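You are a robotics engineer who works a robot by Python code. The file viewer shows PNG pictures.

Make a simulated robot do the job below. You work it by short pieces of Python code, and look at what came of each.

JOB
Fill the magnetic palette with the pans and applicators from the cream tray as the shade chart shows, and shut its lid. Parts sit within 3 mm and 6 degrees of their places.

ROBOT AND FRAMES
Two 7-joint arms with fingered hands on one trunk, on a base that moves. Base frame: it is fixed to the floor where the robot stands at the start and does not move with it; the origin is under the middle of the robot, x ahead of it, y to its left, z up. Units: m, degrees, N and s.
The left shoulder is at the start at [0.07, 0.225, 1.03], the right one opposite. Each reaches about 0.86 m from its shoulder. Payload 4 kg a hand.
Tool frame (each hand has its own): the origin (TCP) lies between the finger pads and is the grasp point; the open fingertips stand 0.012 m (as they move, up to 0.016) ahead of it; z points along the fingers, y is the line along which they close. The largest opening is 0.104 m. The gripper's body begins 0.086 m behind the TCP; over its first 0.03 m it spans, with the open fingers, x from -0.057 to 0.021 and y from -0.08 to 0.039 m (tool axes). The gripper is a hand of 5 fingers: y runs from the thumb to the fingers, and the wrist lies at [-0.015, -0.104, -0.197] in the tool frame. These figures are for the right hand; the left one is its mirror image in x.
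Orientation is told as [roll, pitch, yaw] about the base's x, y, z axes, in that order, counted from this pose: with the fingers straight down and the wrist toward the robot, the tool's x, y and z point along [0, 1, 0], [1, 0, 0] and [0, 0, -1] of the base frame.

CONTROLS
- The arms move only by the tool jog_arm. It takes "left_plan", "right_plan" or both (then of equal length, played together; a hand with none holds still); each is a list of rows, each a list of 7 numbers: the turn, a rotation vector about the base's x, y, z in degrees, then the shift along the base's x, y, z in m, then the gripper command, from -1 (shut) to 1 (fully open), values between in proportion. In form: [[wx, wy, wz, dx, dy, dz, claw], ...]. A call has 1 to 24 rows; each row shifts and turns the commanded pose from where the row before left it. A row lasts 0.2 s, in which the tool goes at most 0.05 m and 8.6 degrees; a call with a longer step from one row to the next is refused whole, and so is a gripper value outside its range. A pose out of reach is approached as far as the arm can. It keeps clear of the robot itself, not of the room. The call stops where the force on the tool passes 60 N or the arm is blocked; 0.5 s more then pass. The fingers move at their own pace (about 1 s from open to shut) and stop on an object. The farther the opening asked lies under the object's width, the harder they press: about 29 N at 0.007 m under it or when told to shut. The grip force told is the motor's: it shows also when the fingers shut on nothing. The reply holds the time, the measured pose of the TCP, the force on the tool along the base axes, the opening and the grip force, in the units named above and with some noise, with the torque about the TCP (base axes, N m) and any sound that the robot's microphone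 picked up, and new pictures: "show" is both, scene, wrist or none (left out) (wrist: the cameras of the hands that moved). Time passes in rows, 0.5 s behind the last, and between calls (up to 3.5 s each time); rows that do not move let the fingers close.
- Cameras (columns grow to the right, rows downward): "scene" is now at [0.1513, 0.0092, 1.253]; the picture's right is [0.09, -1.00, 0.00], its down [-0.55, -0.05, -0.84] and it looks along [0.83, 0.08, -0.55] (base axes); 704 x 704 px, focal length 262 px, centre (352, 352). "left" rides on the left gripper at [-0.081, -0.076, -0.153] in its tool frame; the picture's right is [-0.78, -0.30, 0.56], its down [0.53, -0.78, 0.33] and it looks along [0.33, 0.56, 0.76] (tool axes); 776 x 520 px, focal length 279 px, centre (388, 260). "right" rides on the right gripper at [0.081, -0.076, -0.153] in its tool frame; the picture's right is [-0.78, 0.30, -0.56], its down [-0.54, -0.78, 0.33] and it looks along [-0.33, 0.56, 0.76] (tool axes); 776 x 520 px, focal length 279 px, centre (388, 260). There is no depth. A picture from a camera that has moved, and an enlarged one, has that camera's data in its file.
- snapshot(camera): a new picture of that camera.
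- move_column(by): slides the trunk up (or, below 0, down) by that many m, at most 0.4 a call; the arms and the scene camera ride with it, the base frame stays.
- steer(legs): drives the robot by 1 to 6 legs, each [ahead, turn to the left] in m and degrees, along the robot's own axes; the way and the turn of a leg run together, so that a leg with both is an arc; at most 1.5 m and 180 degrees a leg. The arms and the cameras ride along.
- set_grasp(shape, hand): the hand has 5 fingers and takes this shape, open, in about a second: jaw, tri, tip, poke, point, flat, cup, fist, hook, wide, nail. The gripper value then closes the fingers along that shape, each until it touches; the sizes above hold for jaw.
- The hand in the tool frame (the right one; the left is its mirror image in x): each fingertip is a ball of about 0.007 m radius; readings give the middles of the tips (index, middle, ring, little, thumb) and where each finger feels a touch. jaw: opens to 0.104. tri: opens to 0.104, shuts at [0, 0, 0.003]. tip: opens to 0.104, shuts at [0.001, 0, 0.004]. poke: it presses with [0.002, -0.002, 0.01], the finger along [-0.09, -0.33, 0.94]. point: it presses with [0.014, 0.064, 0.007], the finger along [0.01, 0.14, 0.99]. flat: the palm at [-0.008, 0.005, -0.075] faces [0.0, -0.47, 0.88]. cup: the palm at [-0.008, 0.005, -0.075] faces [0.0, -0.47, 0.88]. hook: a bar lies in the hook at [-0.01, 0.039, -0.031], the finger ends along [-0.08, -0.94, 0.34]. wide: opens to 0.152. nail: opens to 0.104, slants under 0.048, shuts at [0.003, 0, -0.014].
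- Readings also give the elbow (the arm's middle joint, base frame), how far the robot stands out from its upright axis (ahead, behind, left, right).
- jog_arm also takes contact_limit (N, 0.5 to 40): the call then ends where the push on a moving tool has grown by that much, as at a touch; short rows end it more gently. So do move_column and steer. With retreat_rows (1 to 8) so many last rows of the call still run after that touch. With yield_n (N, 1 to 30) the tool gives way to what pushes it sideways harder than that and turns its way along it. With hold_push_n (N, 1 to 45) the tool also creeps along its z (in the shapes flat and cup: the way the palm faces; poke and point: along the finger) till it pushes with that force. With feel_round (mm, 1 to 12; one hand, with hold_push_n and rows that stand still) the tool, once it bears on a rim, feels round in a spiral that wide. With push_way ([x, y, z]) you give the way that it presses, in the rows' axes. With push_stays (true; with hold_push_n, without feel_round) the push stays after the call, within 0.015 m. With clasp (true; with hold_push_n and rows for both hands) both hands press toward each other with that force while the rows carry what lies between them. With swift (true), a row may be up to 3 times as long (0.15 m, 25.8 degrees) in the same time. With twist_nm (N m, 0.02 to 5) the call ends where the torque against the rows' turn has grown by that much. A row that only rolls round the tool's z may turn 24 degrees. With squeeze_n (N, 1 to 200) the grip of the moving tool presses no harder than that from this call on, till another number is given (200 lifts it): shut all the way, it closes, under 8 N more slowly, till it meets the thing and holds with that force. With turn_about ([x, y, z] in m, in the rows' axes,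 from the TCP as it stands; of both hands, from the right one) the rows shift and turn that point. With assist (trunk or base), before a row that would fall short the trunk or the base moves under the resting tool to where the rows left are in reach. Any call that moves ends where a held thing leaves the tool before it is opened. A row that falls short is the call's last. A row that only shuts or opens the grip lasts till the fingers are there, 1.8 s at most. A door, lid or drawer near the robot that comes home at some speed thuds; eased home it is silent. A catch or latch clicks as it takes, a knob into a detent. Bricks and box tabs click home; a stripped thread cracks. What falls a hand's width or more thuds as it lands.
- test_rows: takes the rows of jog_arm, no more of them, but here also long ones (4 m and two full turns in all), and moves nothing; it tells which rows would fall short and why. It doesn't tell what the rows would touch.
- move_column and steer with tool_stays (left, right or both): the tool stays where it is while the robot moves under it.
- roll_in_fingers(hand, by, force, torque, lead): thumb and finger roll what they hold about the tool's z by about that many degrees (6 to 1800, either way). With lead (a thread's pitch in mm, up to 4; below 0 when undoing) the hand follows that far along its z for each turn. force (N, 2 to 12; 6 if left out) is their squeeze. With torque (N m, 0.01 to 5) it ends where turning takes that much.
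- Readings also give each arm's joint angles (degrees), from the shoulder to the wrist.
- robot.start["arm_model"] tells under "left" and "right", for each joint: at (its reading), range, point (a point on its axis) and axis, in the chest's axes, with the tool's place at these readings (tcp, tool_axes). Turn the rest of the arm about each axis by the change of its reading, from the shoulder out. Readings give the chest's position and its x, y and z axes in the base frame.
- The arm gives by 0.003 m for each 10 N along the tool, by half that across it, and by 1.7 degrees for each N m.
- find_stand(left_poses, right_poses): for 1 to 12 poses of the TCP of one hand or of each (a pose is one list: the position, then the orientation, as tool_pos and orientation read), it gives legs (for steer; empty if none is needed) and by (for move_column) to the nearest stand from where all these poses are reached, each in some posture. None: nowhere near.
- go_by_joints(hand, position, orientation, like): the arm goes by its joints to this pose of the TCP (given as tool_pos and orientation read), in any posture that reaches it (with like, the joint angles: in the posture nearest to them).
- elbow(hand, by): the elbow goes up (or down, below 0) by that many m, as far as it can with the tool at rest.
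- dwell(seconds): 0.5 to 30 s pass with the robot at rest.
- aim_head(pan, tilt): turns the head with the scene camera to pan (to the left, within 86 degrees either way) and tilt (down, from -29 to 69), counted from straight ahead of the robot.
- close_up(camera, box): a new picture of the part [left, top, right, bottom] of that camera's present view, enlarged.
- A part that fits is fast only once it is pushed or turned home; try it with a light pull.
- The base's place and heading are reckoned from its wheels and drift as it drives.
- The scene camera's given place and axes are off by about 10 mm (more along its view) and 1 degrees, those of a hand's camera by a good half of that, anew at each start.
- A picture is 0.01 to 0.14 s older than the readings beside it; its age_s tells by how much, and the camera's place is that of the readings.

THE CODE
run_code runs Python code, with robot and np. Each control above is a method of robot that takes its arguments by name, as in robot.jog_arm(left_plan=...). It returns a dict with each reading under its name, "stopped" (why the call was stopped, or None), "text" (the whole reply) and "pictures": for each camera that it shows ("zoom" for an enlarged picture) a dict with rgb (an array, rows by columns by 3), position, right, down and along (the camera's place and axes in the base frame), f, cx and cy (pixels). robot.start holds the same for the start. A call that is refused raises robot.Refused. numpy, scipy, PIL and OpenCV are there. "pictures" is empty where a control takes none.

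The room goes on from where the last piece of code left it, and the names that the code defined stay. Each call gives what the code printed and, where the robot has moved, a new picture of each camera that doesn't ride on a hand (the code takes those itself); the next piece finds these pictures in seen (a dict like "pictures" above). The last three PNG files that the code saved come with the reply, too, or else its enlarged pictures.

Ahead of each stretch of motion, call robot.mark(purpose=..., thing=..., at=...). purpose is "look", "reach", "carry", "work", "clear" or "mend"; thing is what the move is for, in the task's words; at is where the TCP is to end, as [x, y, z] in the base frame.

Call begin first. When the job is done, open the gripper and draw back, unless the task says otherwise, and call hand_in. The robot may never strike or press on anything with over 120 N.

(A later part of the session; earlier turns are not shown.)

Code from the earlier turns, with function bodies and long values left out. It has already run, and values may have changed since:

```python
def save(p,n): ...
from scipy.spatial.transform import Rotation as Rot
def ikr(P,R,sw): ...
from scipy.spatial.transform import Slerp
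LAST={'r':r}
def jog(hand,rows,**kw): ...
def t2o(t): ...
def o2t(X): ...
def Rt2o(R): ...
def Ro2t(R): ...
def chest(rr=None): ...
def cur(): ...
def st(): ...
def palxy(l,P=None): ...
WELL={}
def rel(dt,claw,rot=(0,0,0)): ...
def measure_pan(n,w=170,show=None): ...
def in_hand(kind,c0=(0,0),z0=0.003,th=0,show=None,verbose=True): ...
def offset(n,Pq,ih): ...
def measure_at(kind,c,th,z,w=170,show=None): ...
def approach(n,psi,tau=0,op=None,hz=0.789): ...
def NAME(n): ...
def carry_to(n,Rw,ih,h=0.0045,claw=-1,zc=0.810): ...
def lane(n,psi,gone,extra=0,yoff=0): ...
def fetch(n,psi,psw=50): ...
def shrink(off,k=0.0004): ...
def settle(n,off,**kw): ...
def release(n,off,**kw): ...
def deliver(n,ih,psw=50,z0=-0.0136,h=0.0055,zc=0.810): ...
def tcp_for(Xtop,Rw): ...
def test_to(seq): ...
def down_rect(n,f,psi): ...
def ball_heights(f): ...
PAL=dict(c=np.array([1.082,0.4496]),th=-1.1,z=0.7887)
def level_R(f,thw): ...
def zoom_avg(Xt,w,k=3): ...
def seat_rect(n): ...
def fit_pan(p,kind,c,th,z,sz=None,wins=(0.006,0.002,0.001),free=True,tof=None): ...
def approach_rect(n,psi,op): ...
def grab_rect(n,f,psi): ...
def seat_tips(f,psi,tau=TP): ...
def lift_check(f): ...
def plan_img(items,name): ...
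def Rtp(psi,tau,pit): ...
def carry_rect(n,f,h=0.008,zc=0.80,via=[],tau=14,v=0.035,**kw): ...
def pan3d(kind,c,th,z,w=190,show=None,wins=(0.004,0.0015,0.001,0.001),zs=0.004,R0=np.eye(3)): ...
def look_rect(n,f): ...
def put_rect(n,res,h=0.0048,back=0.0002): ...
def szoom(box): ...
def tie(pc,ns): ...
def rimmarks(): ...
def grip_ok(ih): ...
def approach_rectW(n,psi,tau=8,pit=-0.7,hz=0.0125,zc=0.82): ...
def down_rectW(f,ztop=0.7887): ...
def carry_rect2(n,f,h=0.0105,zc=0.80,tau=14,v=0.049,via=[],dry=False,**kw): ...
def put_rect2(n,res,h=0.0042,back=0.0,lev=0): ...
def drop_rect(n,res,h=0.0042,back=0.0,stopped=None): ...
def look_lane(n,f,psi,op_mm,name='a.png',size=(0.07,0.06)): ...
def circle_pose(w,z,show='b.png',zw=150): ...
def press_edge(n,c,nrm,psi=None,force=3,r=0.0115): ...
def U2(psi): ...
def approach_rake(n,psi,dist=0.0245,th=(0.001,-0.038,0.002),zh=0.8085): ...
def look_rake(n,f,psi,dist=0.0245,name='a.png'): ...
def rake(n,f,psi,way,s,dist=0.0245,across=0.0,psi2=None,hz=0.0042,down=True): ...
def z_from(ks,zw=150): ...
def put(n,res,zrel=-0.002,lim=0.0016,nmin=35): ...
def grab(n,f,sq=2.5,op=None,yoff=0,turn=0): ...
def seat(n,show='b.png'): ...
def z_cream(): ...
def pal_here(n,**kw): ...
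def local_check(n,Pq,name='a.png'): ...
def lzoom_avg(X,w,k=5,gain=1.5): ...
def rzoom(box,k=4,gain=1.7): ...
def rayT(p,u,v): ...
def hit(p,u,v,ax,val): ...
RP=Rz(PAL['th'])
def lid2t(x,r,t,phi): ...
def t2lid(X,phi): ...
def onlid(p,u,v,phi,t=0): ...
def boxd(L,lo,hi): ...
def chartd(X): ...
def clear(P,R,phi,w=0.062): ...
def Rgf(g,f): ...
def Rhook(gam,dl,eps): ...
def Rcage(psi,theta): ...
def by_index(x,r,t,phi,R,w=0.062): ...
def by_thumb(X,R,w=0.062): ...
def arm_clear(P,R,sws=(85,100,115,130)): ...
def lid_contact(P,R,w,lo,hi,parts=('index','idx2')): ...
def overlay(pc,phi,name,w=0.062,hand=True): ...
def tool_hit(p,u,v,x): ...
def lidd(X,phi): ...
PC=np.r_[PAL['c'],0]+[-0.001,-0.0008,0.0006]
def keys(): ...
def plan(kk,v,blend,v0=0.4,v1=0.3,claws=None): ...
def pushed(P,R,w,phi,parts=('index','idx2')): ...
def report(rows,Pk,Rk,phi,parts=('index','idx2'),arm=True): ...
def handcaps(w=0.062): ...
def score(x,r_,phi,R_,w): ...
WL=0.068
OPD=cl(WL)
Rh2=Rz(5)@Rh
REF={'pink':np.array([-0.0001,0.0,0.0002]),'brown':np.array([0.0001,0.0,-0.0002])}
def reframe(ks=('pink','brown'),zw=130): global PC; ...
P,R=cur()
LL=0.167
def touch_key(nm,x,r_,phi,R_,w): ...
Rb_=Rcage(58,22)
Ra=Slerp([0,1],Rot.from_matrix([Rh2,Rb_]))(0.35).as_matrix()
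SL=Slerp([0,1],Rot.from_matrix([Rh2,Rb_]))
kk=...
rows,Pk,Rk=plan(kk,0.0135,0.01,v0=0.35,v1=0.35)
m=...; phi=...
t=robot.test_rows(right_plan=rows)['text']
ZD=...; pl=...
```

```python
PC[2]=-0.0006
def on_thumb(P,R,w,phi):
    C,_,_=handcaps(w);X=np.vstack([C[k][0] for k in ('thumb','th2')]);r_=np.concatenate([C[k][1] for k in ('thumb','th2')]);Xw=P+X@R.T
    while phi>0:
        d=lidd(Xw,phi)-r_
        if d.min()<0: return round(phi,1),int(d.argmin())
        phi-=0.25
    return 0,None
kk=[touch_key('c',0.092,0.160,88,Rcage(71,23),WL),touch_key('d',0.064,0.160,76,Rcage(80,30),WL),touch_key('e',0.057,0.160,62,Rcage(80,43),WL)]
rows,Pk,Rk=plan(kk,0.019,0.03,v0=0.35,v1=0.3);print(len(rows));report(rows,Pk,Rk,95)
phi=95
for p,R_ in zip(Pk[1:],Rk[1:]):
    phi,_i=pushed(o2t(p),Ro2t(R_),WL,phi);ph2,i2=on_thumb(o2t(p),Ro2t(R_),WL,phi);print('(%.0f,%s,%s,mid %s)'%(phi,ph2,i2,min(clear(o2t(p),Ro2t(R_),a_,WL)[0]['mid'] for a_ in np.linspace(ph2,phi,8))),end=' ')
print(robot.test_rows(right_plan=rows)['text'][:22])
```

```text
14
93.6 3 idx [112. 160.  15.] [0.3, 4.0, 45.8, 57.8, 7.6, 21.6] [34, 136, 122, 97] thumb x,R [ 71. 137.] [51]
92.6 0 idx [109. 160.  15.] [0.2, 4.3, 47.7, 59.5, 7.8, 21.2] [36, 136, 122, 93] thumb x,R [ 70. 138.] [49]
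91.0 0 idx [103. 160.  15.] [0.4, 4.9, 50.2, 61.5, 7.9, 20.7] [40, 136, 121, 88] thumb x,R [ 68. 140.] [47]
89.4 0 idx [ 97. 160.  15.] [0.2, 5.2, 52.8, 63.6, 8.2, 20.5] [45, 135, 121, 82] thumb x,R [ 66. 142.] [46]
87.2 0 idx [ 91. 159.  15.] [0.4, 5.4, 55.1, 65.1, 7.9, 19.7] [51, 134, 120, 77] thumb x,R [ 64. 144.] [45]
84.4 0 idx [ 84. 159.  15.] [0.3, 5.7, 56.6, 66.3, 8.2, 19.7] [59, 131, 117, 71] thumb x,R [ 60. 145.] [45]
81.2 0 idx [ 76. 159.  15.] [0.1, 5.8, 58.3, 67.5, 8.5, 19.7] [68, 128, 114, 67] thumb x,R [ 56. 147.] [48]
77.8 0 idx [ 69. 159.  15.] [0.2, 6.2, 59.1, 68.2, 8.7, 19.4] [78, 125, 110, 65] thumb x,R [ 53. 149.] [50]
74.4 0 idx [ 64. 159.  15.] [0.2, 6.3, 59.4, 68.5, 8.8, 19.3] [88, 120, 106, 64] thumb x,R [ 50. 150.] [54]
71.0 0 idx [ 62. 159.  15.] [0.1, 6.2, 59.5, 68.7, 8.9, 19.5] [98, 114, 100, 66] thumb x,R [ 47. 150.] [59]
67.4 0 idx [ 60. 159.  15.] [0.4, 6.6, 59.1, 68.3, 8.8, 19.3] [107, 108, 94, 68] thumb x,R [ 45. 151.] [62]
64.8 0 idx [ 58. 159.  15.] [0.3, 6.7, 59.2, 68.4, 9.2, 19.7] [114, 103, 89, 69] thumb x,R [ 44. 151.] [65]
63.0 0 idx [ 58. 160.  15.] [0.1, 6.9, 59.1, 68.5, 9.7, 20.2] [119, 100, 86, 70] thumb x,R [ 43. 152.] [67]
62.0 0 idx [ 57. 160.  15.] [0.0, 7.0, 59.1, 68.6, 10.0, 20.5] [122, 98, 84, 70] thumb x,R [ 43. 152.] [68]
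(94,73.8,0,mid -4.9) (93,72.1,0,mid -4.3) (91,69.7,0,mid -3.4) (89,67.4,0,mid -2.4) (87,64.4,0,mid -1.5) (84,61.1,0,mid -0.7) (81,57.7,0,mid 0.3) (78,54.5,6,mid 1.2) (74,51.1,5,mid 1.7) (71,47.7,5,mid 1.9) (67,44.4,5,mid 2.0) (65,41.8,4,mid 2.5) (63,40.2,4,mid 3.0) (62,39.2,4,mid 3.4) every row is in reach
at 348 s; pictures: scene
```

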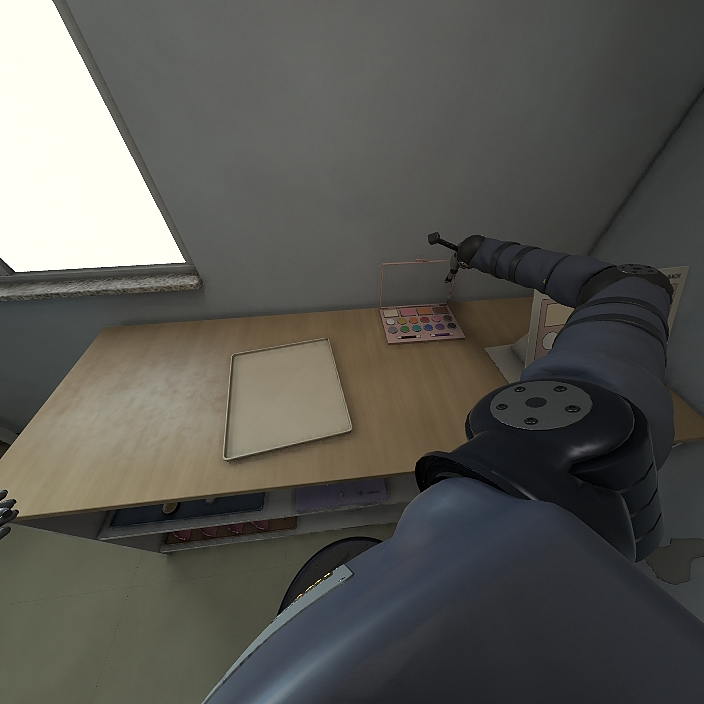

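```python
kk=[touch_key('c',0.092,0.1605,88,Rcage(72,16),WL),touch_key('d',0.064,0.1605,76,Rcage(80,25),WL),touch_key('e',0.057,0.160,62,Rcage(80,38),WL)]
rows,Pk,Rk=plan(kk,0.019,0.03,v0=0.35,v1=0.3);print(len(rows));report(rows,Pk,Rk,95)
phi=95;okk=True
for p,R_ in zip(Pk[1:],Rk[1:]):
    phi,_i=pushed(o2t(p),Ro2t(R_),WL,phi);ph2,i2=on_thumb(o2t(p),Ro2t(R_),WL,phi);m=min(clear(o2t(p),Ro2t(R_),a_,WL)[0]['mid'] for a_ in np.linspace(ph2,phi,8));print('(%.0f,%s,%s,mid %s)'%(phi,ph2,i2,m),end=' ')
    okk&=(phi>90 or m>1) and i2 is not None
t=robot.test_rows(right_plan=rows)['text'];print(t[:22],okk)
def lid_angle_left(show='b.png'):
    global pl
    pl=robot.snapshot(camera='left')['pictures']['left'];Z=lzoom_avg([1.09,0.46,0.86],190);save(Z,show);return Z
if okk and t.startswith('every'):
    robot.mark(purpose='work',thing='palette lid',at=t2o(kk[-1][2]).tolist())
    r=jog('right',rows);st();ZLb=lid_angle_left()
    ZD=rzoom([130,130,560,418],gain=1.5);overlay(ZD,62,'a.png',WL)
```

```text
15
93.6 0 idx [113. 160.  16.] [0.5, 4.3, 45.8, 57.4, 7.6, 21.5] [33, 137, 123, 99] thumb x,R [ 71. 138.] [51]
92.8 0 idx [110. 160.  15.] [0.4, 4.7, 48.1, 58.9, 8.0, 21.3] [35, 138, 124, 97] thumb x,R [ 70. 140.] [51]
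91.6 0 idx [105. 160.  15.] [0.2, 5.3, 51.4, 61.0, 8.7, 21.3] [38, 140, 125, 94] thumb x,R [ 69. 143.] [50]
90.2 0 idx [100. 160.  15.] [0.4, 6.2, 53.9, 62.5, 9.2, 21.2] [41, 141, 127, 93] thumb x,R [ 68. 147.] [50]
88.8 0 idx [ 95. 160.  15.] [0.1, 6.5, 55.4, 64.4, 9.7, 21.3] [45, 143, 128, 91] thumb x,R [ 67. 151.] [50]
86.6 0 idx [ 89. 159.  15.] [0.4, 6.9, 56.2, 65.3, 9.6, 20.7] [50, 142, 128, 88] thumb x,R [ 64. 153.] [51]
83.8 0 idx [ 83. 160.  16.] [0.5, 7.4, 56.8, 66.1, 10.1, 20.9] [58, 139, 125, 80] thumb x,R [ 61. 154.] [50]
80.8 0 idx [ 75. 160.  15.] [0.1, 7.3, 57.8, 67.3, 10.3, 21.0] [68, 136, 121, 74] thumb x,R [ 56. 156.] [50]
77.6 0 idx [ 69. 160.  15.] [0.1, 7.5, 58.4, 68.0, 10.5, 20.9] [77, 131, 117, 69] thumb x,R [ 53. 157.] [51]
74.2 0 idx [ 64. 159.  15.] [0.5, 7.7, 58.4, 67.9, 10.4, 20.6] [87, 126, 112, 66] thumb x,R [ 50. 157.] [54]
70.8 0 idx [ 61. 159.  15.] [0.5, 7.7, 58.4, 67.9, 10.3, 20.5] [97, 120, 106, 65] thumb x,R [ 47. 158.] [59]
67.4 0 idx [ 60. 159.  15.] [0.4, 7.6, 58.5, 67.9, 10.2, 20.4] [107, 114, 99, 66] thumb x,R [ 45. 158.] [63]
64.8 0 idx [ 58. 159.  15.] [0.2, 7.6, 58.5, 68.1, 10.5, 20.8] [114, 109, 94, 67] thumb x,R [ 44. 158.] [66]
63.0 0 idx [ 58. 160.  15.] [0.1, 7.8, 58.5, 68.2, 10.9, 21.2] [119, 105, 91, 68] thumb x,R [ 43. 159.] [68]
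62.0 0 idx [ 57. 160.  15.] [0.0, 7.9, 58.6, 68.3, 11.2, 21.5] [122, 104, 89, 69] thumb x,R [ 43. 159.] [69]
(94,74.1,0,mid -4.5) (93,72.5,0,mid -3.2) (92,70.3,0,mid -1.2) (90,68.4,0,mid 0.8) (89,67.0,5,mid 2.6) (87,65.1,3,mid 3.8) (84,62.3,3,mid 4.5) (81,59.0,2,mid 5.0) (78,55.8,2,mid 5.5) (74,52.7,1,mid 5.7) (71,49.3,1,mid 5.6) (67,45.9,1,mid 5.7) (65,43.3,1,mid 6.1) (63,41.5,1,mid 6.5) (62,40.7,0,mid 6.8) every row is in reach
 True
P [1.1327 0.4475 0.9134] o [  7.56 -37.01  76.48] F [-0.3, -0.2, -0.1] w 0.0671 g 0.0 tips [-0.0001, 0.0415, 0.0009] [-0.0013, -0.0415, -0.0003] q [ 51.  99. -88.  98. -21. -41. 137.] t 351.4
at 351 s; pictures: scene, b.png, a.png
```

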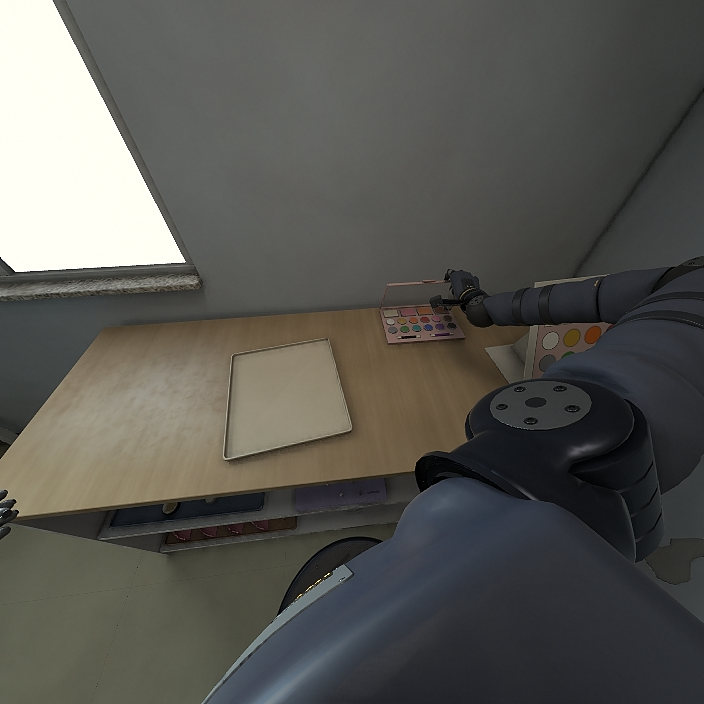

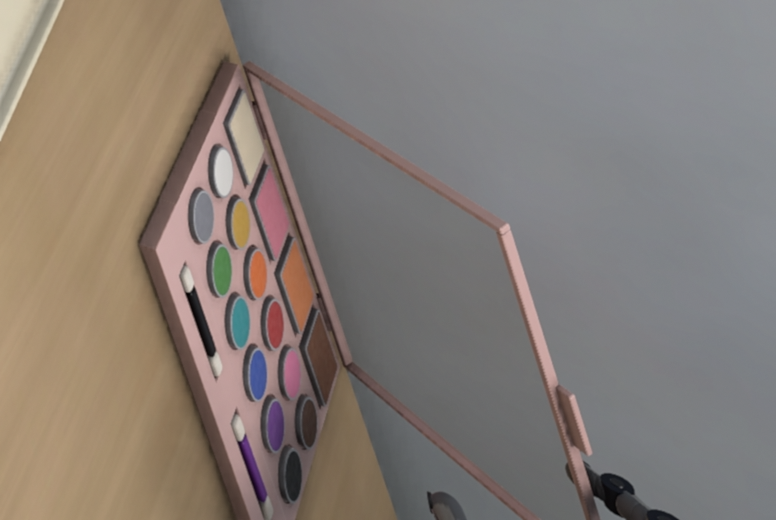

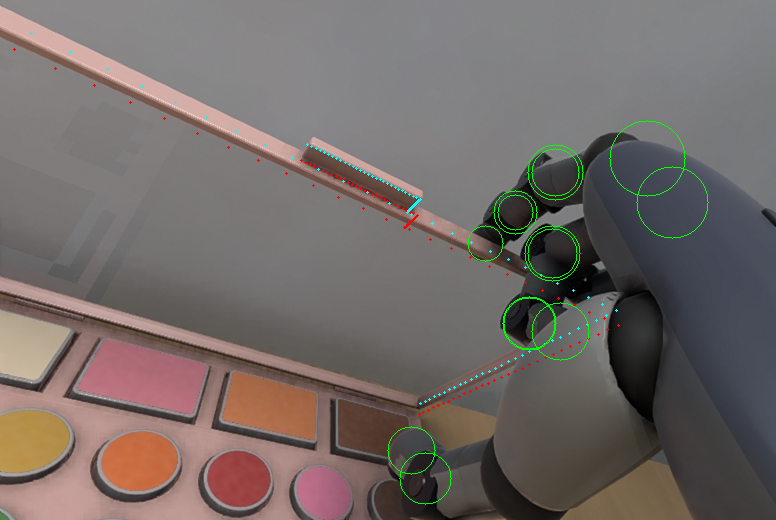

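```python
r=LAST['r'];E=o2t(r['right_elbow']);P,R=cur();W_=P+R@[-0.015,-0.104,-0.197];print('elbow',E,'wrist',W_,'forearm-chart',chartd(W_+np.outer(np.linspace(0,1,15),E-W_)).min())
reframe(('red','orange','pink'),zw=150)
print(clear(P,R,62.5,WL))
kk=[touch_key('f',0.052,0.160,51,Rcage(74,44),WL),touch_key('g',0.047,0.160,40,Rcage(68,52),WL)]
rows,Pk,Rk=plan(kk,0.017,0.05,v0=0.4,v1=0.35);print(len(rows));report(rows,Pk,Rk,63)
phi=63
for p,R_ in zip(Pk[1:],Rk[1:]):
    phi,_i=pushed(o2t(p),Ro2t(R_),WL,phi);ph2,i2=on_thumb(o2t(p),Ro2t(R_),WL,phi);m=min(clear(o2t(p),Ro2t(R_),a_,WL)[0]['mid'] for a_ in np.linspace(ph2,phi,8));print('(%.0f,%s,%s,mid %s)'%(phi,ph2,i2,m),end=' ')
print(robot.test_rows(right_plan=rows)['text'][:300])
c,A=chest()
for k in kk+[touch_key('h',0.035,0.161,20,Rcage(70,36),WL),touch_key('i',0.02,0.162,0,Rcage(72,8),WL)]:
    print(k[0],[(np.round(s[0]).astype(int).tolist(),round(s[1])) for sw in (90,110,130) for s in ikr(A.T@(t2o(k[2])-c),A.T@Rt2o(k[3]),sw) if s[0][5]<0 and s[0][1]<147][:6])
```

```text
elbow [1.238  0.0234 1.1973] wrist [1.1257 0.2441 1.0052] forearm-chart 0.1194596910209616
c [1.1019 0.4713 0.793 ] tilt [ 0.1 -0. ] high side dir [0.24 0.97] 90 0.021
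red [-0.5  2.1  0.6]
c [1.0618 0.4718 0.7931] tilt [0.1 0.1] high side dir [-0.64  0.76] 90 0.029
orange [-0.6  1.9  0.7]
c [1.1417 0.4707 0.7935] tilt [-0.  0.] high side dir [-0.95 -0.33] 90 0.023
pink [-0.6  2.3  0.9]
({'index': -1.8, 'idx2': 6.3, 'thumb': 60.4, 'th2': 70.1, 'mid': 11.2, 'ring': 21.9, 'palm': 75.1, 'cam': 136.1}, {'wall': 122, 'table': 105, 'pal': 89, 'chart': 67})
9
60.4 0 idx [ 57. 159.  15.] [0.3, 7.9, 58.2, 67.7, 10.9, 21.1] [126, 102, 87, 69] thumb x,R [ 42. 160.] [71]
58.0 0 idx [ 56. 159.  15.] [0.3, 8.0, 57.7, 67.1, 10.8, 21.1] [132, 98, 82, 72] thumb x,R [ 39. 161.] [76]
54.6 0 idx [ 54. 159.  15.] [0.3, 8.2, 56.9, 66.2, 11.2, 21.6] [140, 92, 76, 76] thumb x,R [ 34. 163.] [83]
51.4 0 idx [ 52. 159.  15.] [0.1, 8.2, 56.3, 65.5, 11.6, 22.2] [148, 86, 70, 80] thumb x,R [ 30. 164.] [90]
48.2 0 idx [ 51. 159.  15.] [0.2, 8.4, 55.4, 64.6, 11.9, 22.5] [155, 79, 63, 83] thumb x,R [ 26. 166.] [95]
45.0 0 idx [ 49. 159.  16.] [0.6, 8.8, 54.2, 63.3, 12.1, 22.7] [162, 72, 57, 86] thumb x,R [ 22. 166.] [100]
42.8 0 idx [ 48. 159.  15.] [0.0, 8.5, 54.1, 63.1, 12.4, 23.3] [167, 67, 51, 88] thumb x,R [ 19. 167.] [104]
41.0 0 idx [ 47. 160.  15.] [0.2, 8.8, 53.3, 62.4, 12.8, 23.7] [171, 63, 48, 90] thumb x,R [ 17. 168.] [107]
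40.0 0 idx [ 47. 160.  15.] [0.0, 8.8, 53.2, 62.2, 13.2, 24.1] [173, 61, 45, 91] thumb x,R [ 16. 168.] [109]
(60,39.4,0,mid 6.9) (58,37.2,0,mid 7.3) (55,34.3,0,mid 8.3) (51,31.4,0,mid 9.2) (48,28.4,0,mid 9.9) (45,25.7,0,mid 10.4) (43,23.8,0,mid 11.0) (41,22.2,0,mid 11.5) (40,21.2,0,mid 12.0) every row is in reach
right fingertips at the last pose, as now bent (base frame): [[1.496, -0.037, 0.905], [1.468, -0.097, 0.899], [1.477, -0.112, 0.897], [1.484, -0.123, 0.897], [1.453, -0.073, 0.845]]
f [([-46, 63, 27, 102, -28, -42, 115], 20), ([-33, 49, 29, 102, -21, -35, 92], 33), ([-22, 37, 35, 102, -10, -31, 64], 42), ([158, 143, -145, 102, -10, -31, 64], 2)]
g [([-40, 59, 15, 102, -44, -52, 132], 26), ([-32, 45, 22, 102, -46, -40, 116], 34), ([-24, 31, 30, 102, -41, -29, 96], 42)]
h [([-47, 58, 21, 109, -24, -49, 112], 19), ([-37, 43, 26, 109, -20, -43, 90], 29), ([-27, 30, 32, 109, -12, -39, 65], 35)]
i [([-44, 66, 23, 107, 21, -55, 80], 22), ([-31, 52, 25, 107, 19, -61, 61], 35), ([-21, 38, 31, 107, 16, -66, 44], 37)]
at 351 s; pictures: scene, 1705_zoom.png, 1706_zoom.png, 1707_zoom.png
```

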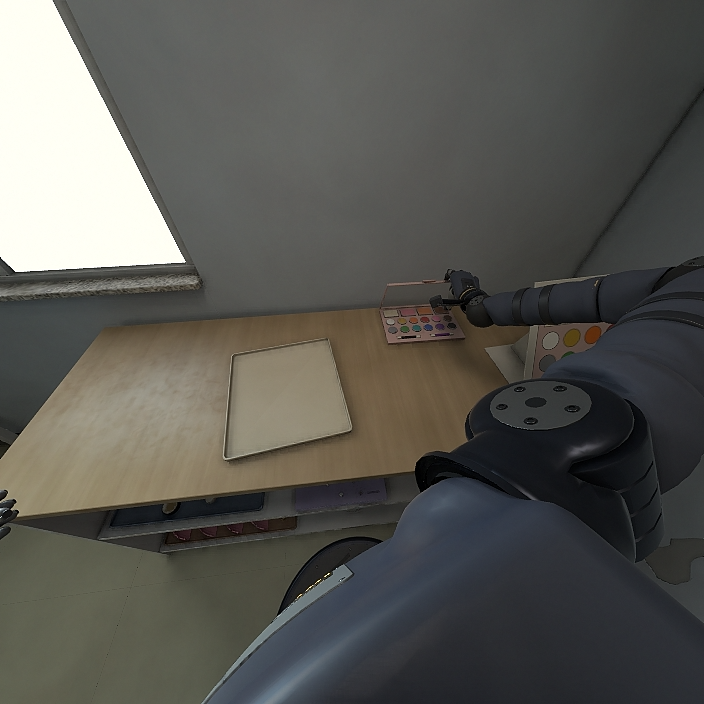

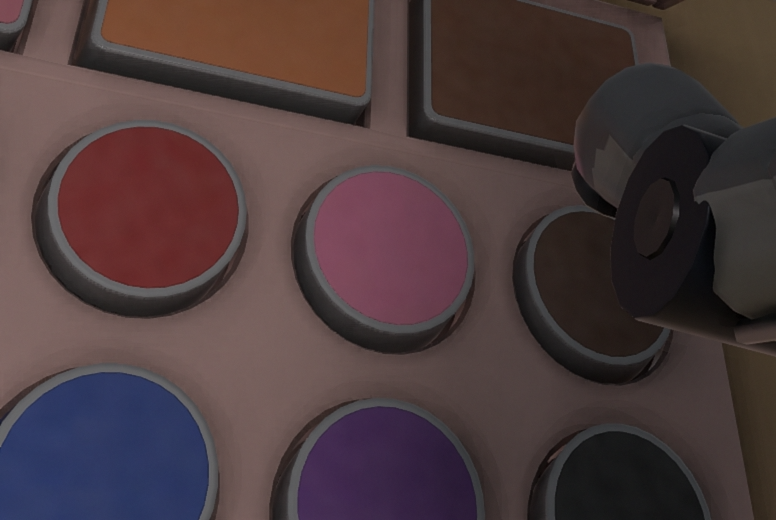

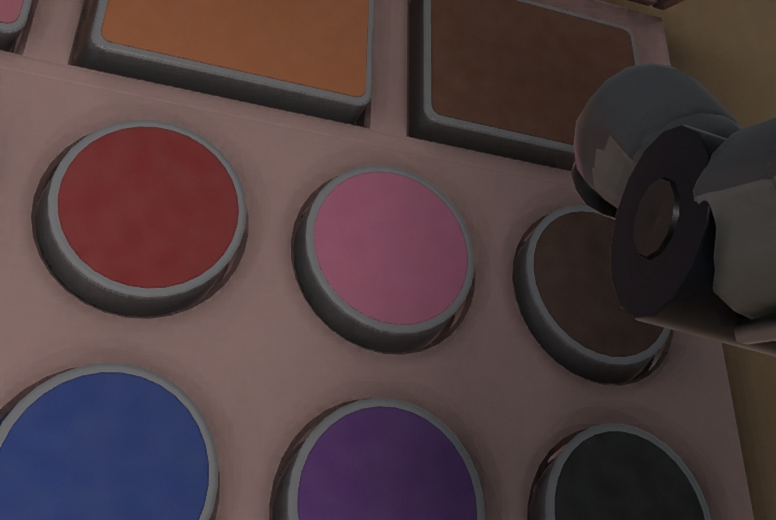

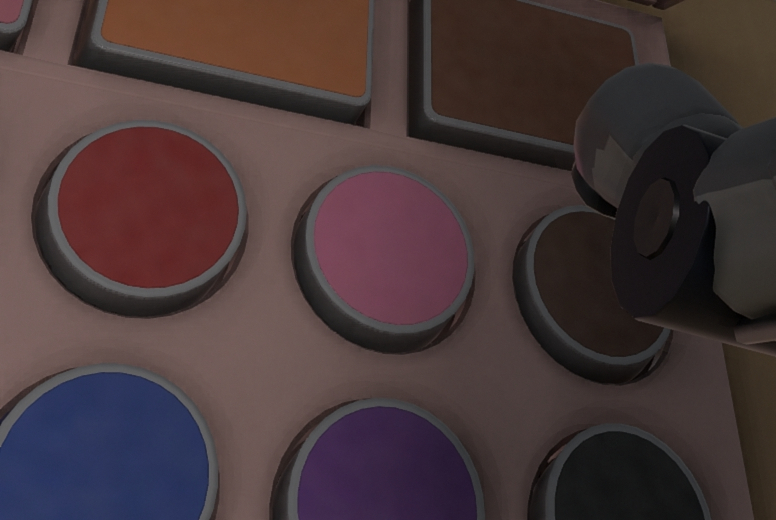

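```python
robot.mark(purpose='work',thing='palette lid',at=t2o(kk[-1][2]).tolist())
r=jog('right',rows);st();ZLb=lid_angle_left()
reframe(('red','orange','yellow'),zw=150)
ZD=rzoom([130,130,560,418],gain=1.5);overlay(ZD,40,'a.png',WL);print(o2t(r['right_elbow']))
```

```text
P [1.1108 0.406  0.8733] o [ 25.69 -47.2   55.85] F [0.1, 1.2, 0.2] w 0.0671 g 0.1 tips [-0.0001, 0.0415, 0.0009] [-0.0021, -0.0421, -0.0004] q [ 46.  90. -99. 102. -33. -73. 161.] t 353.5
c [1.1023 0.4739 0.791 ] tilt [ 0.3 -1.4] high side dir [0.98 0.18] 46 0.052
red [-0.1  4.7 -1.4]
c [1.0615 0.4742 0.7913] tilt [ 0.5 -0.3] high side dir [0.54 0.84] 46 0.051
orange [-0.9  4.2 -1.1]
c [1.0212 0.4763 0.7898] tilt [0.9 0.1] high side dir [-0.16  0.99] 49 0.051
yellow [-1.2  5.6 -2.6]
[1.2191 0.0548 1.1635]
at 354 s; pictures: scene, b.png, a.png
```

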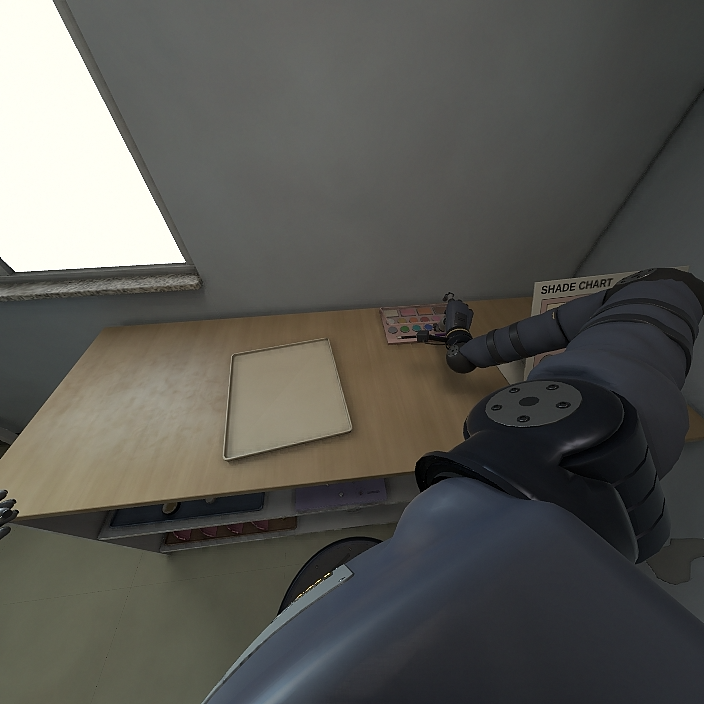

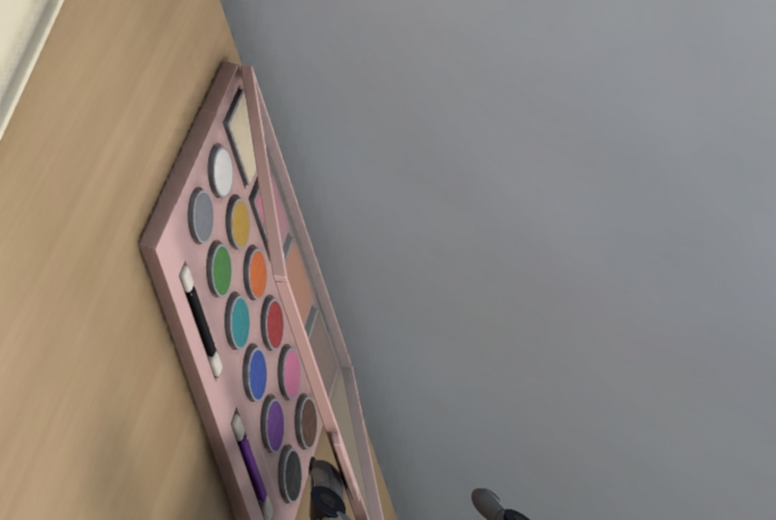

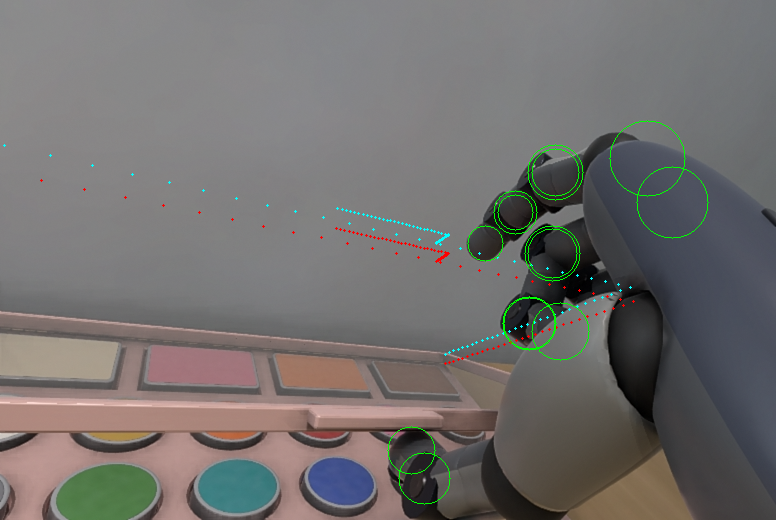

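```python
REF.update({'green':np.array([0.0001,0.0007,0]),'teal':np.array([0.0002,0.0007,0]),'blue':np.array([0.0002,-0.0004,0])})
reframe(('green','teal','blue'),zw=150)
P,R=cur();ph,i_=on_thumb(P,R,WL,40);print('lid would rest on thumb at',ph,i_,'thumb in lid frame',t2lid(P+R@handcaps(WL)[2],ph)*1000)
ZD=rzoom([270,330,440,444],gain=1.5);overlay(ZD,ph,'a.png',WL)
pl=robot.snapshot(camera='left')['pictures']['left'];ZLc=lzoom_avg(lid2t(0.0,0.165,0,ph),80);save(ZLc,'b.png')
r=robot.dwell(seconds=0.5) if False else None
print([l for l in LAST['r']['text'].split('\n') if 'touch' in l or 'sound' in l or 'torque' in l])
```

```text
c [1.0206 0.4334 0.7917] tilt [0.4 0.2] high side dir [-0.49  0.87] 55 0.031
green [-1.2  1.9 -0.7]
c [1.0613 0.4337 0.7915] tilt [ 0.5 -0. ] high side dir [0.04 1.  ] 62 0.043
teal [-0.5  3.  -0.9]
c [1.101  0.4317 0.7925] tilt [ 0.1 -0.1] high side dir [0.68 0.73] 75 0.031
blue [-0.8  2.8  0.1]
lid would rest on thumb at 21.2 0 thumb in lid frame [ 14.7547 168.4648  -7.0531]
['left_torque: [-0.04, 0.02, 0.0]', 'right_torque: [0.02, -0.03, 0.02]']
at 354 s; pictures: a.png, b.png
```

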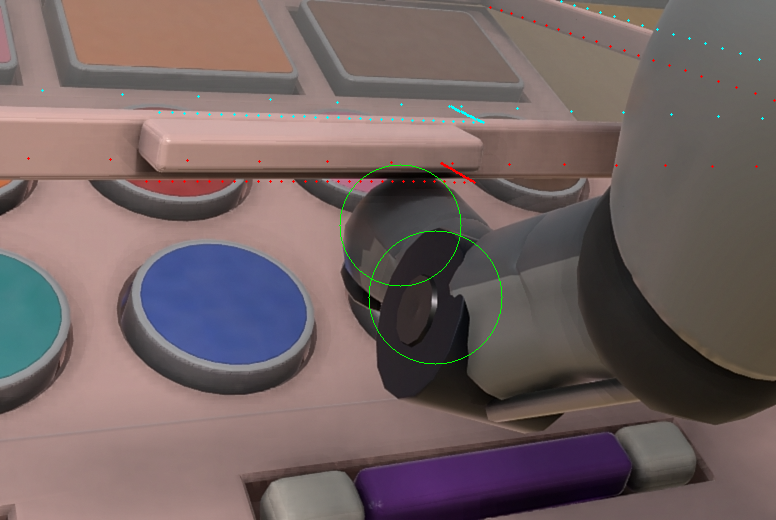

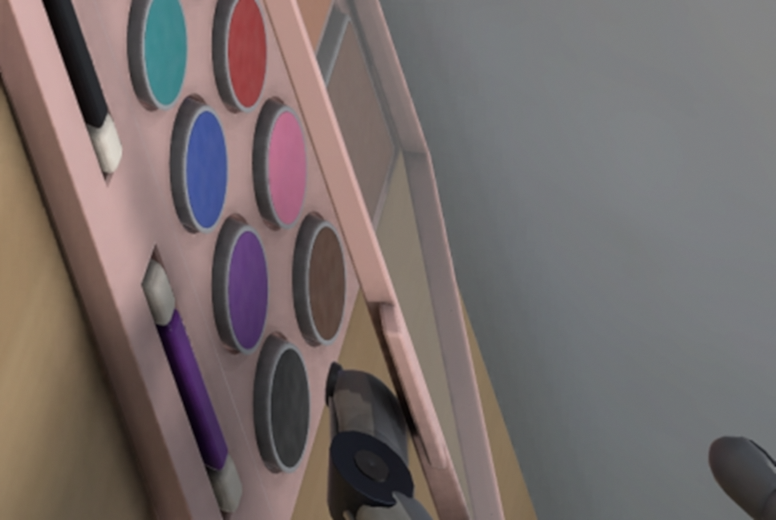

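```python
LT=0.0072
def lidd(X,phi):
    L=t2lid(X,phi);d=[boxd(L,[-0.1255,0,0.0055],[0.1255,LL,LT]),boxd(L,[-0.1255,LL-0.005,0],[0.1255,LL,LT]),boxd(L,[0.1205,0,0],[0.1255,LL,LT]),boxd(L,[-0.02,LL,0.0025],[0.02,0.1765,0.0068])]
    return np.min(d,0)
def pal2t(x,y,z): return PC+RP@np.array([x,y,z])
def tk(y,z,th,x=0.012,psi=68):
    R_=Rcage(psi,th);return ('t',0,by_thumb(pal2t(x,y,z),R_,WL),R_)
Rend=Rcage(70,7)
kk=[tk(-0.0750,0.8232,44),tk(-0.0800,0.8074,37),tk(-0.0865,0.7975,32),tk(-0.0935,0.7928,29),tk(-0.105,0.7935,24,x=0.008),('p',0,by_index(0.012,0.1625,LT+0.0073+0.006,0,Rend,WL),Rend)]
rows,Pk,Rk=plan(kk,0.0165,0.02,v0=0.45,v1=0.35);print(len(rows))
phi=21.5
for p,R_ in zip(Pk[1:],Rk[1:]):
    P_,R_=o2t(p),Ro2t(R_);ph2,i2=on_thumb(P_,R_,WL,phi+1.5);phi=ph2;cl_,env=clear(P_,R_,phi,WL)
    print(ph2,i2,'thumb',(((P_+R_@handcaps(WL)[2])-PC)@RP*1000).round(),list(cl_.values())[:6],env)
print(robot.test_rows(right_plan=rows)['text'][:200])
```

```text
18
20.0 0 thumb [ 14. -70. 842.] [50.1, 61.6, -0.3, 9.2, 25.2, 27.5] {'wall': 173, 'table': 56, 'pal': 42, 'chart': 94}
18.0 0 thumb [ 14. -72. 836.] [48.2, 60.6, -0.4, 8.1, 24.7, 26.7] {'wall': 172, 'table': 50, 'pal': 36, 'chart': 96}
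15.2 0 thumb [ 13. -74. 829.] [45.3, 58.7, -0.7, 6.7, 24.5, 26.1] {'wall': 171, 'table': 43, 'pal': 29, 'chart': 98}
12.7 0 thumb [ 12. -76. 822.] [41.5, 55.8, -0.5, 6.1, 24.2, 25.5] {'wall': 171, 'table': 36, 'pal': 23, 'chart': 100}
10.2 0 thumb [ 12. -78. 815.] [37.8, 52.7, -0.6, 5.9, 24.4, 25.6] {'wall': 170, 'table': 29, 'pal': 18, 'chart': 102}
7.9 4 thumb [ 12. -80. 809.] [33.5, 49.0, -0.9, 6.4, 24.2, 25.6] {'wall': 170, 'table': 23, 'pal': 12, 'chart': 104}
5.9 3 thumb [ 12. -83. 803.] [28.6, 44.5, -0.3, 8.4, 23.3, 25.4] {'wall': 171, 'table': 17, 'pal': 7, 'chart': 105}
3.7 1 thumb [ 12. -87. 797.] [24.4, 40.6, 0.1, 11.5, 23.2, 26.3] {'wall': 173, 'table': 11, 'pal': 6, 'chart': 106}
0 None thumb [ 12. -94. 793.] [24.7, 41.1, 0.3, 17.8, 28.9, 33.5] {'wall': 177, 'table': 7, 'pal': 10, 'chart': 106}
0 None thumb [  10. -100.  793.] [21.2, 37.6, 6.9, 23.7, 27.8, 34.2] {'wall': 181, 'table': 7, 'pal': 17, 'chart': 107}
0 None thumb [   7. -107.  794.] [18.6, 34.9, 13.7, 30.1, 28.1, 36.1] {'wall': 185, 'table': 8, 'pal': 24, 'chart': 109}
0 None thumb [   3. -115.  795.] [16.4, 32.7, 21.0, 37.0, 29.2, 38.9] {'wall': 190, 'table': 9, 'pal': 22, 'chart': 111}
0 None thumb [  -1. -122.  797.] [14.3, 30.4, 28.3, 43.9, 29.2, 41.4] {'wall': 195, 'table': 11, 'pal': 19, 'chart': 114}
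0 None thumb [  -5. -129.  798.] [12.1, 28.1, 35.5, 50.6, 30.3, 42.8] {'wall': 199, 'table': 12, 'pal': 17, 'chart': 118}
0 None thumb [  -9. -136.  799.] [9.9, 25.7, 42.6, 57.3, 31.9, 43.9] {'wall': 203, 'table': 13, 'pal': 15, 'chart': 121}
0 None thumb [ -12. -142.  801.] [8.2, 23.7, 48.2, 62.4, 32.7, 44.3] {'wall': 206, 'table': 15, 'pal': 13, 'chart': 124}
0 None thumb [ -15. -146.  801.] [6.9, 22.3, 52.2, 66.0, 33.0, 44.4] {'wall': 208, 'table': 15, 'pal': 13, 'chart': 126}
0 None thumb [ -16. -148.  802.] [6.1, 21.4, 54.6, 68.2, 32.6, 44.4] {'wall': 210, 'table': 16, 'pal': 13, 'chart': 127}
every row is in reach
right fingertips at the last pose, as now bent (base frame): [[1.449, -0.075, 0.811], [1.426, -0.121, 0.853], [1.437, -0.134, 0.86], [1.444, -0.142, 0.866], [1.399, -0.141, 0.802
at 354 s; pictures: scene
```

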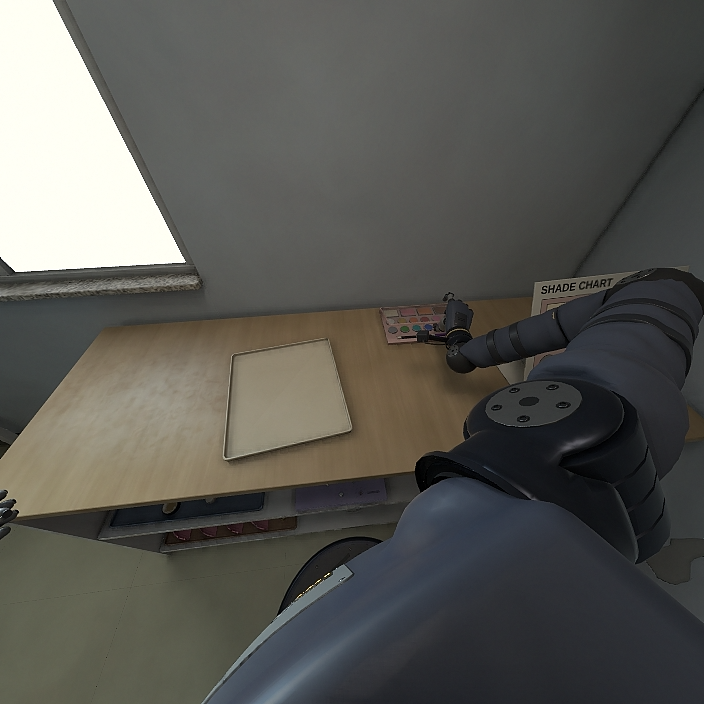

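```python
rr_=[]
for i,rw in enumerate(rows):
    k=2 if i in (7,8) else 1
    rr_+=[[*(np.array(rw[:6])/k).tolist(),rw[6]]]*k
robot.mark(purpose='work',thing='palette lid',at=t2o(kk[-1][2]-[0,0,0.006]).tolist())
r=jog('right',rr_);st()
reframe(('green','teal','yellow'),zw=170)
P,R=cur();print('index in lid frame',t2lid(P+R@handcaps(WL)[1],0)*1000)
ZD=rzoom([200,170,500,371],gain=1.5);overlay(ZD,0,'a.png',WL)
pl=robot.snapshot(camera='left')['pictures']['left'];ZLc=lzoom_avg(lid2t(-0.06,0.12,0,0),120);save(ZLc,'b.png')
```

```text
P [1.0796 0.3393 0.8065] o [ 2.44 -6.41 68.39] F [0.8, 0.6, 0.4] w 0.0671 g 0.1 tips [-0.0001, 0.0415, 0.0009] [-0.0017, -0.042, 0.0003] q [ 49.  95. -88. 108.  23. -50. 109.] t 358.0
c [1.023  0.4326 0.7909] tilt [ 0.2 -0.1] high side dir [0.4  0.92] 70 0.040
green [ 1.3  1.2 -1.5]
c [1.0634 0.4321 0.7914] tilt [ 0.  -0.2] high side dir [1.   0.07] 85 0.037
teal [ 1.6  1.4 -1. ]
c [1.0236 0.4732 0.7904] tilt [ 0. -0.] high side dir [0.4  0.92] 61 0.045
yellow [ 1.2  2.5 -2. ]
index in lid frame [ 12.1754 163.8632  22.959 ]
at 358 s; pictures: scene, a.png, b.png
```

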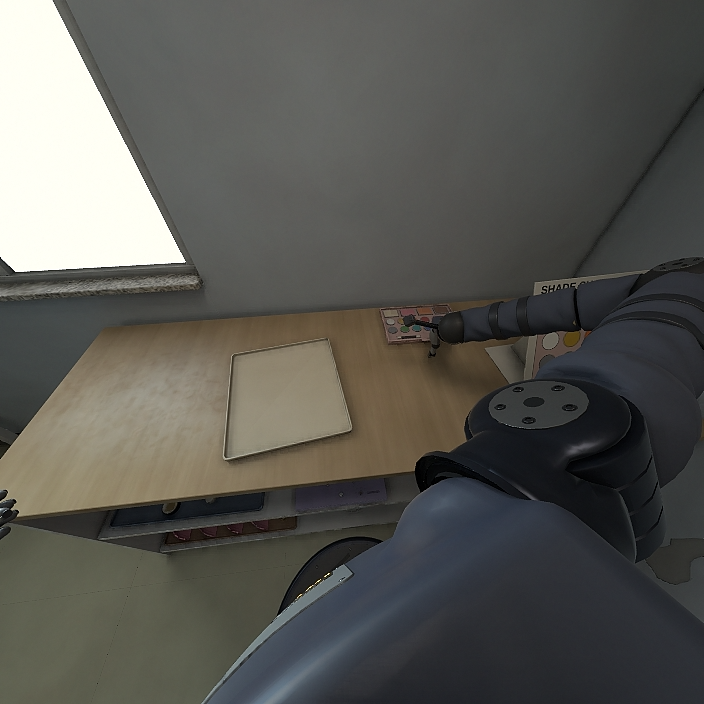

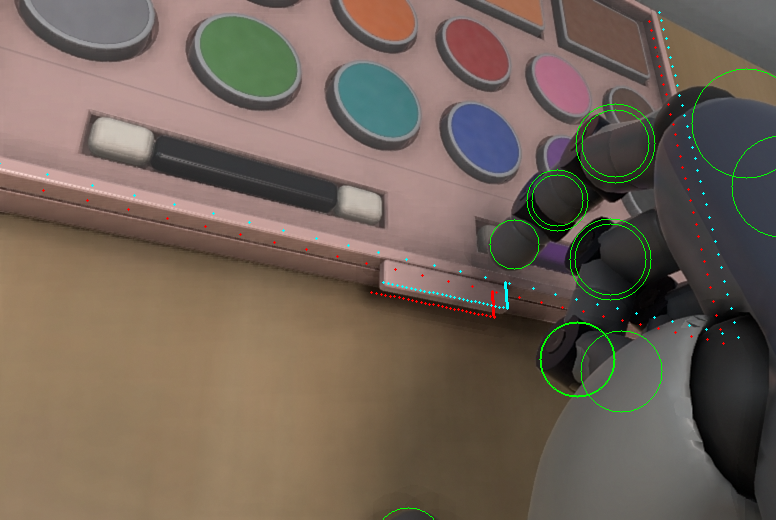

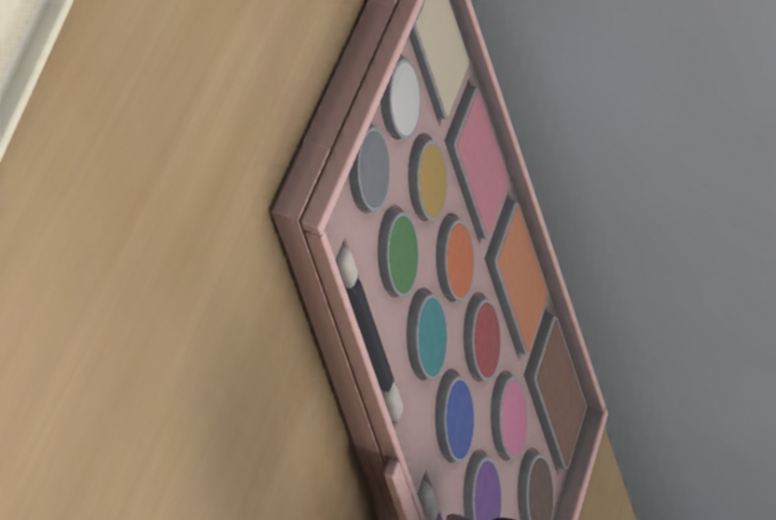

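```python
P0,R0_=cur()
r=jog('right',[rel([0,0,-0.003],OPD),rel([0,0,-0.002],OPD)]+[rel([0,0,0],OPD)]*4,hold_push_n=4,push_way=[0,0,-1]);st()
reframe(('green','teal'),zw=170)
P,R=cur();print('index in lid frame',t2lid(P+R@handcaps(WL)[1],0)*1000)
pl=robot.snapshot(camera='left')['pictures']['left'];ZLd=lzoom_avg(lid2t(-0.06,0.12,0,0),120);save(ZLd,'b.png')
print(np.abs(ZLd['rgb'].astype(float)-ZLc['rgb']).mean())
print(r['text'])
```

```text
P [1.0777 0.3401 0.8001] o [ 2.49 -7.   68.5 ] F [-0.9, -0.9, 5.0] w 0.0675 g 0.2 tips [-0.0001, 0.0415, 0.0009] [-0.0017, -0.042, 0.0003] q [ 49.  94. -88. 108.  22. -50. 110.] t 359.4
    right_touch: [[0.0032, 0.0439, 0.0086], -, -, -, -]
c [1.0215 0.4332 0.79  ] tilt [ 0.4 -0.3] high side dir [0.51 0.86] 70 0.039
green [-0.2  1.7 -2.4]
c [1.0619 0.4328 0.7906] tilt [ 0.4 -0.4] high side dir [0.76 0.66] 79 0.034
teal [ 0.1  2.1 -1.8]
index in lid frame [ 11.5229 163.2769  17.6319]
9.613051810732223
time: 359.4
left_tool_pos: [0.5947, -0.2819, 1.0006]
left_orientation: [-69.9, 29.7, 134.9]
left_wrist_force: [-0.2, 0.7, 0.6]
left_mean force: [-0.17, 0.22, 0.06]
left_torque: [0.01, 0.01, -0.03]
left_width: 0.062
left_finger_force: 0.0
left_shape: jaw
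left_fingertips: [[-0.0056, 0.0381, 0.0035], [0.01, 0.0376, 0.0039], [0.0266, 0.0386, 0.0005], [0.042, 0.0399, -0.0125], [0.0, -0.039, 0.0026]]
left_joint angles: [12.9, 101.0, -36.2, 132.5, 51.5, -9.8, 138.4]
left_elbow: [0.4096, -0.7244, 1.2301]
right_tool_pos: [1.4228, -0.1068, 0.802]
right_orientation: [2.6, -6.9, 51.7]
right_wrist_force: [-0.9, -0.9, 5.0]
right_mean force: [-0.57, -1.18, 5.16]
right_torque: [0.14, -0.12, 0.04]
right_width: 0.0675
right_finger_force: 0.2
right_shape: nail
right_fingertips: [[-0.0001, 0.0415, 0.0009], [-0.0091, -0.0042, -0.0471], [-0.0253, -0.0078, -0.0553], [-0.0364, -0.008, -0.0622], [-0.0017, -0.042, 0.0003]]
right_touch: [[0.0032, 0.0439, 0.0086], -, -, -, -]
right_joint angles: [48.7, 94.4, -88.2, 107.9, 21.6, -49.9, 110.5]
right_elbow: [1.4778, -0.4333, 1.1785]
right joints allow a turn about the tool's z of: [110.0, -50.0]
trunk travel left (down, up): [-0.67, 0.27]
robot x, y, heading: [0.9629, -0.6487, 105.7]
stands out: [0.499, 0.27, 0.625, 0.641]
chest position: [0.9597, -0.649, 1.1755]
chest axes: [[-0.2716, 0.9624, 0.0002], [-0.9624, -0.2716, -0.0006], [-0.0005, -0.0004, 1.0]]
head pan, tilt: [-37.9, 48.1]
at 359 s; pictures: scene, b.png
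```

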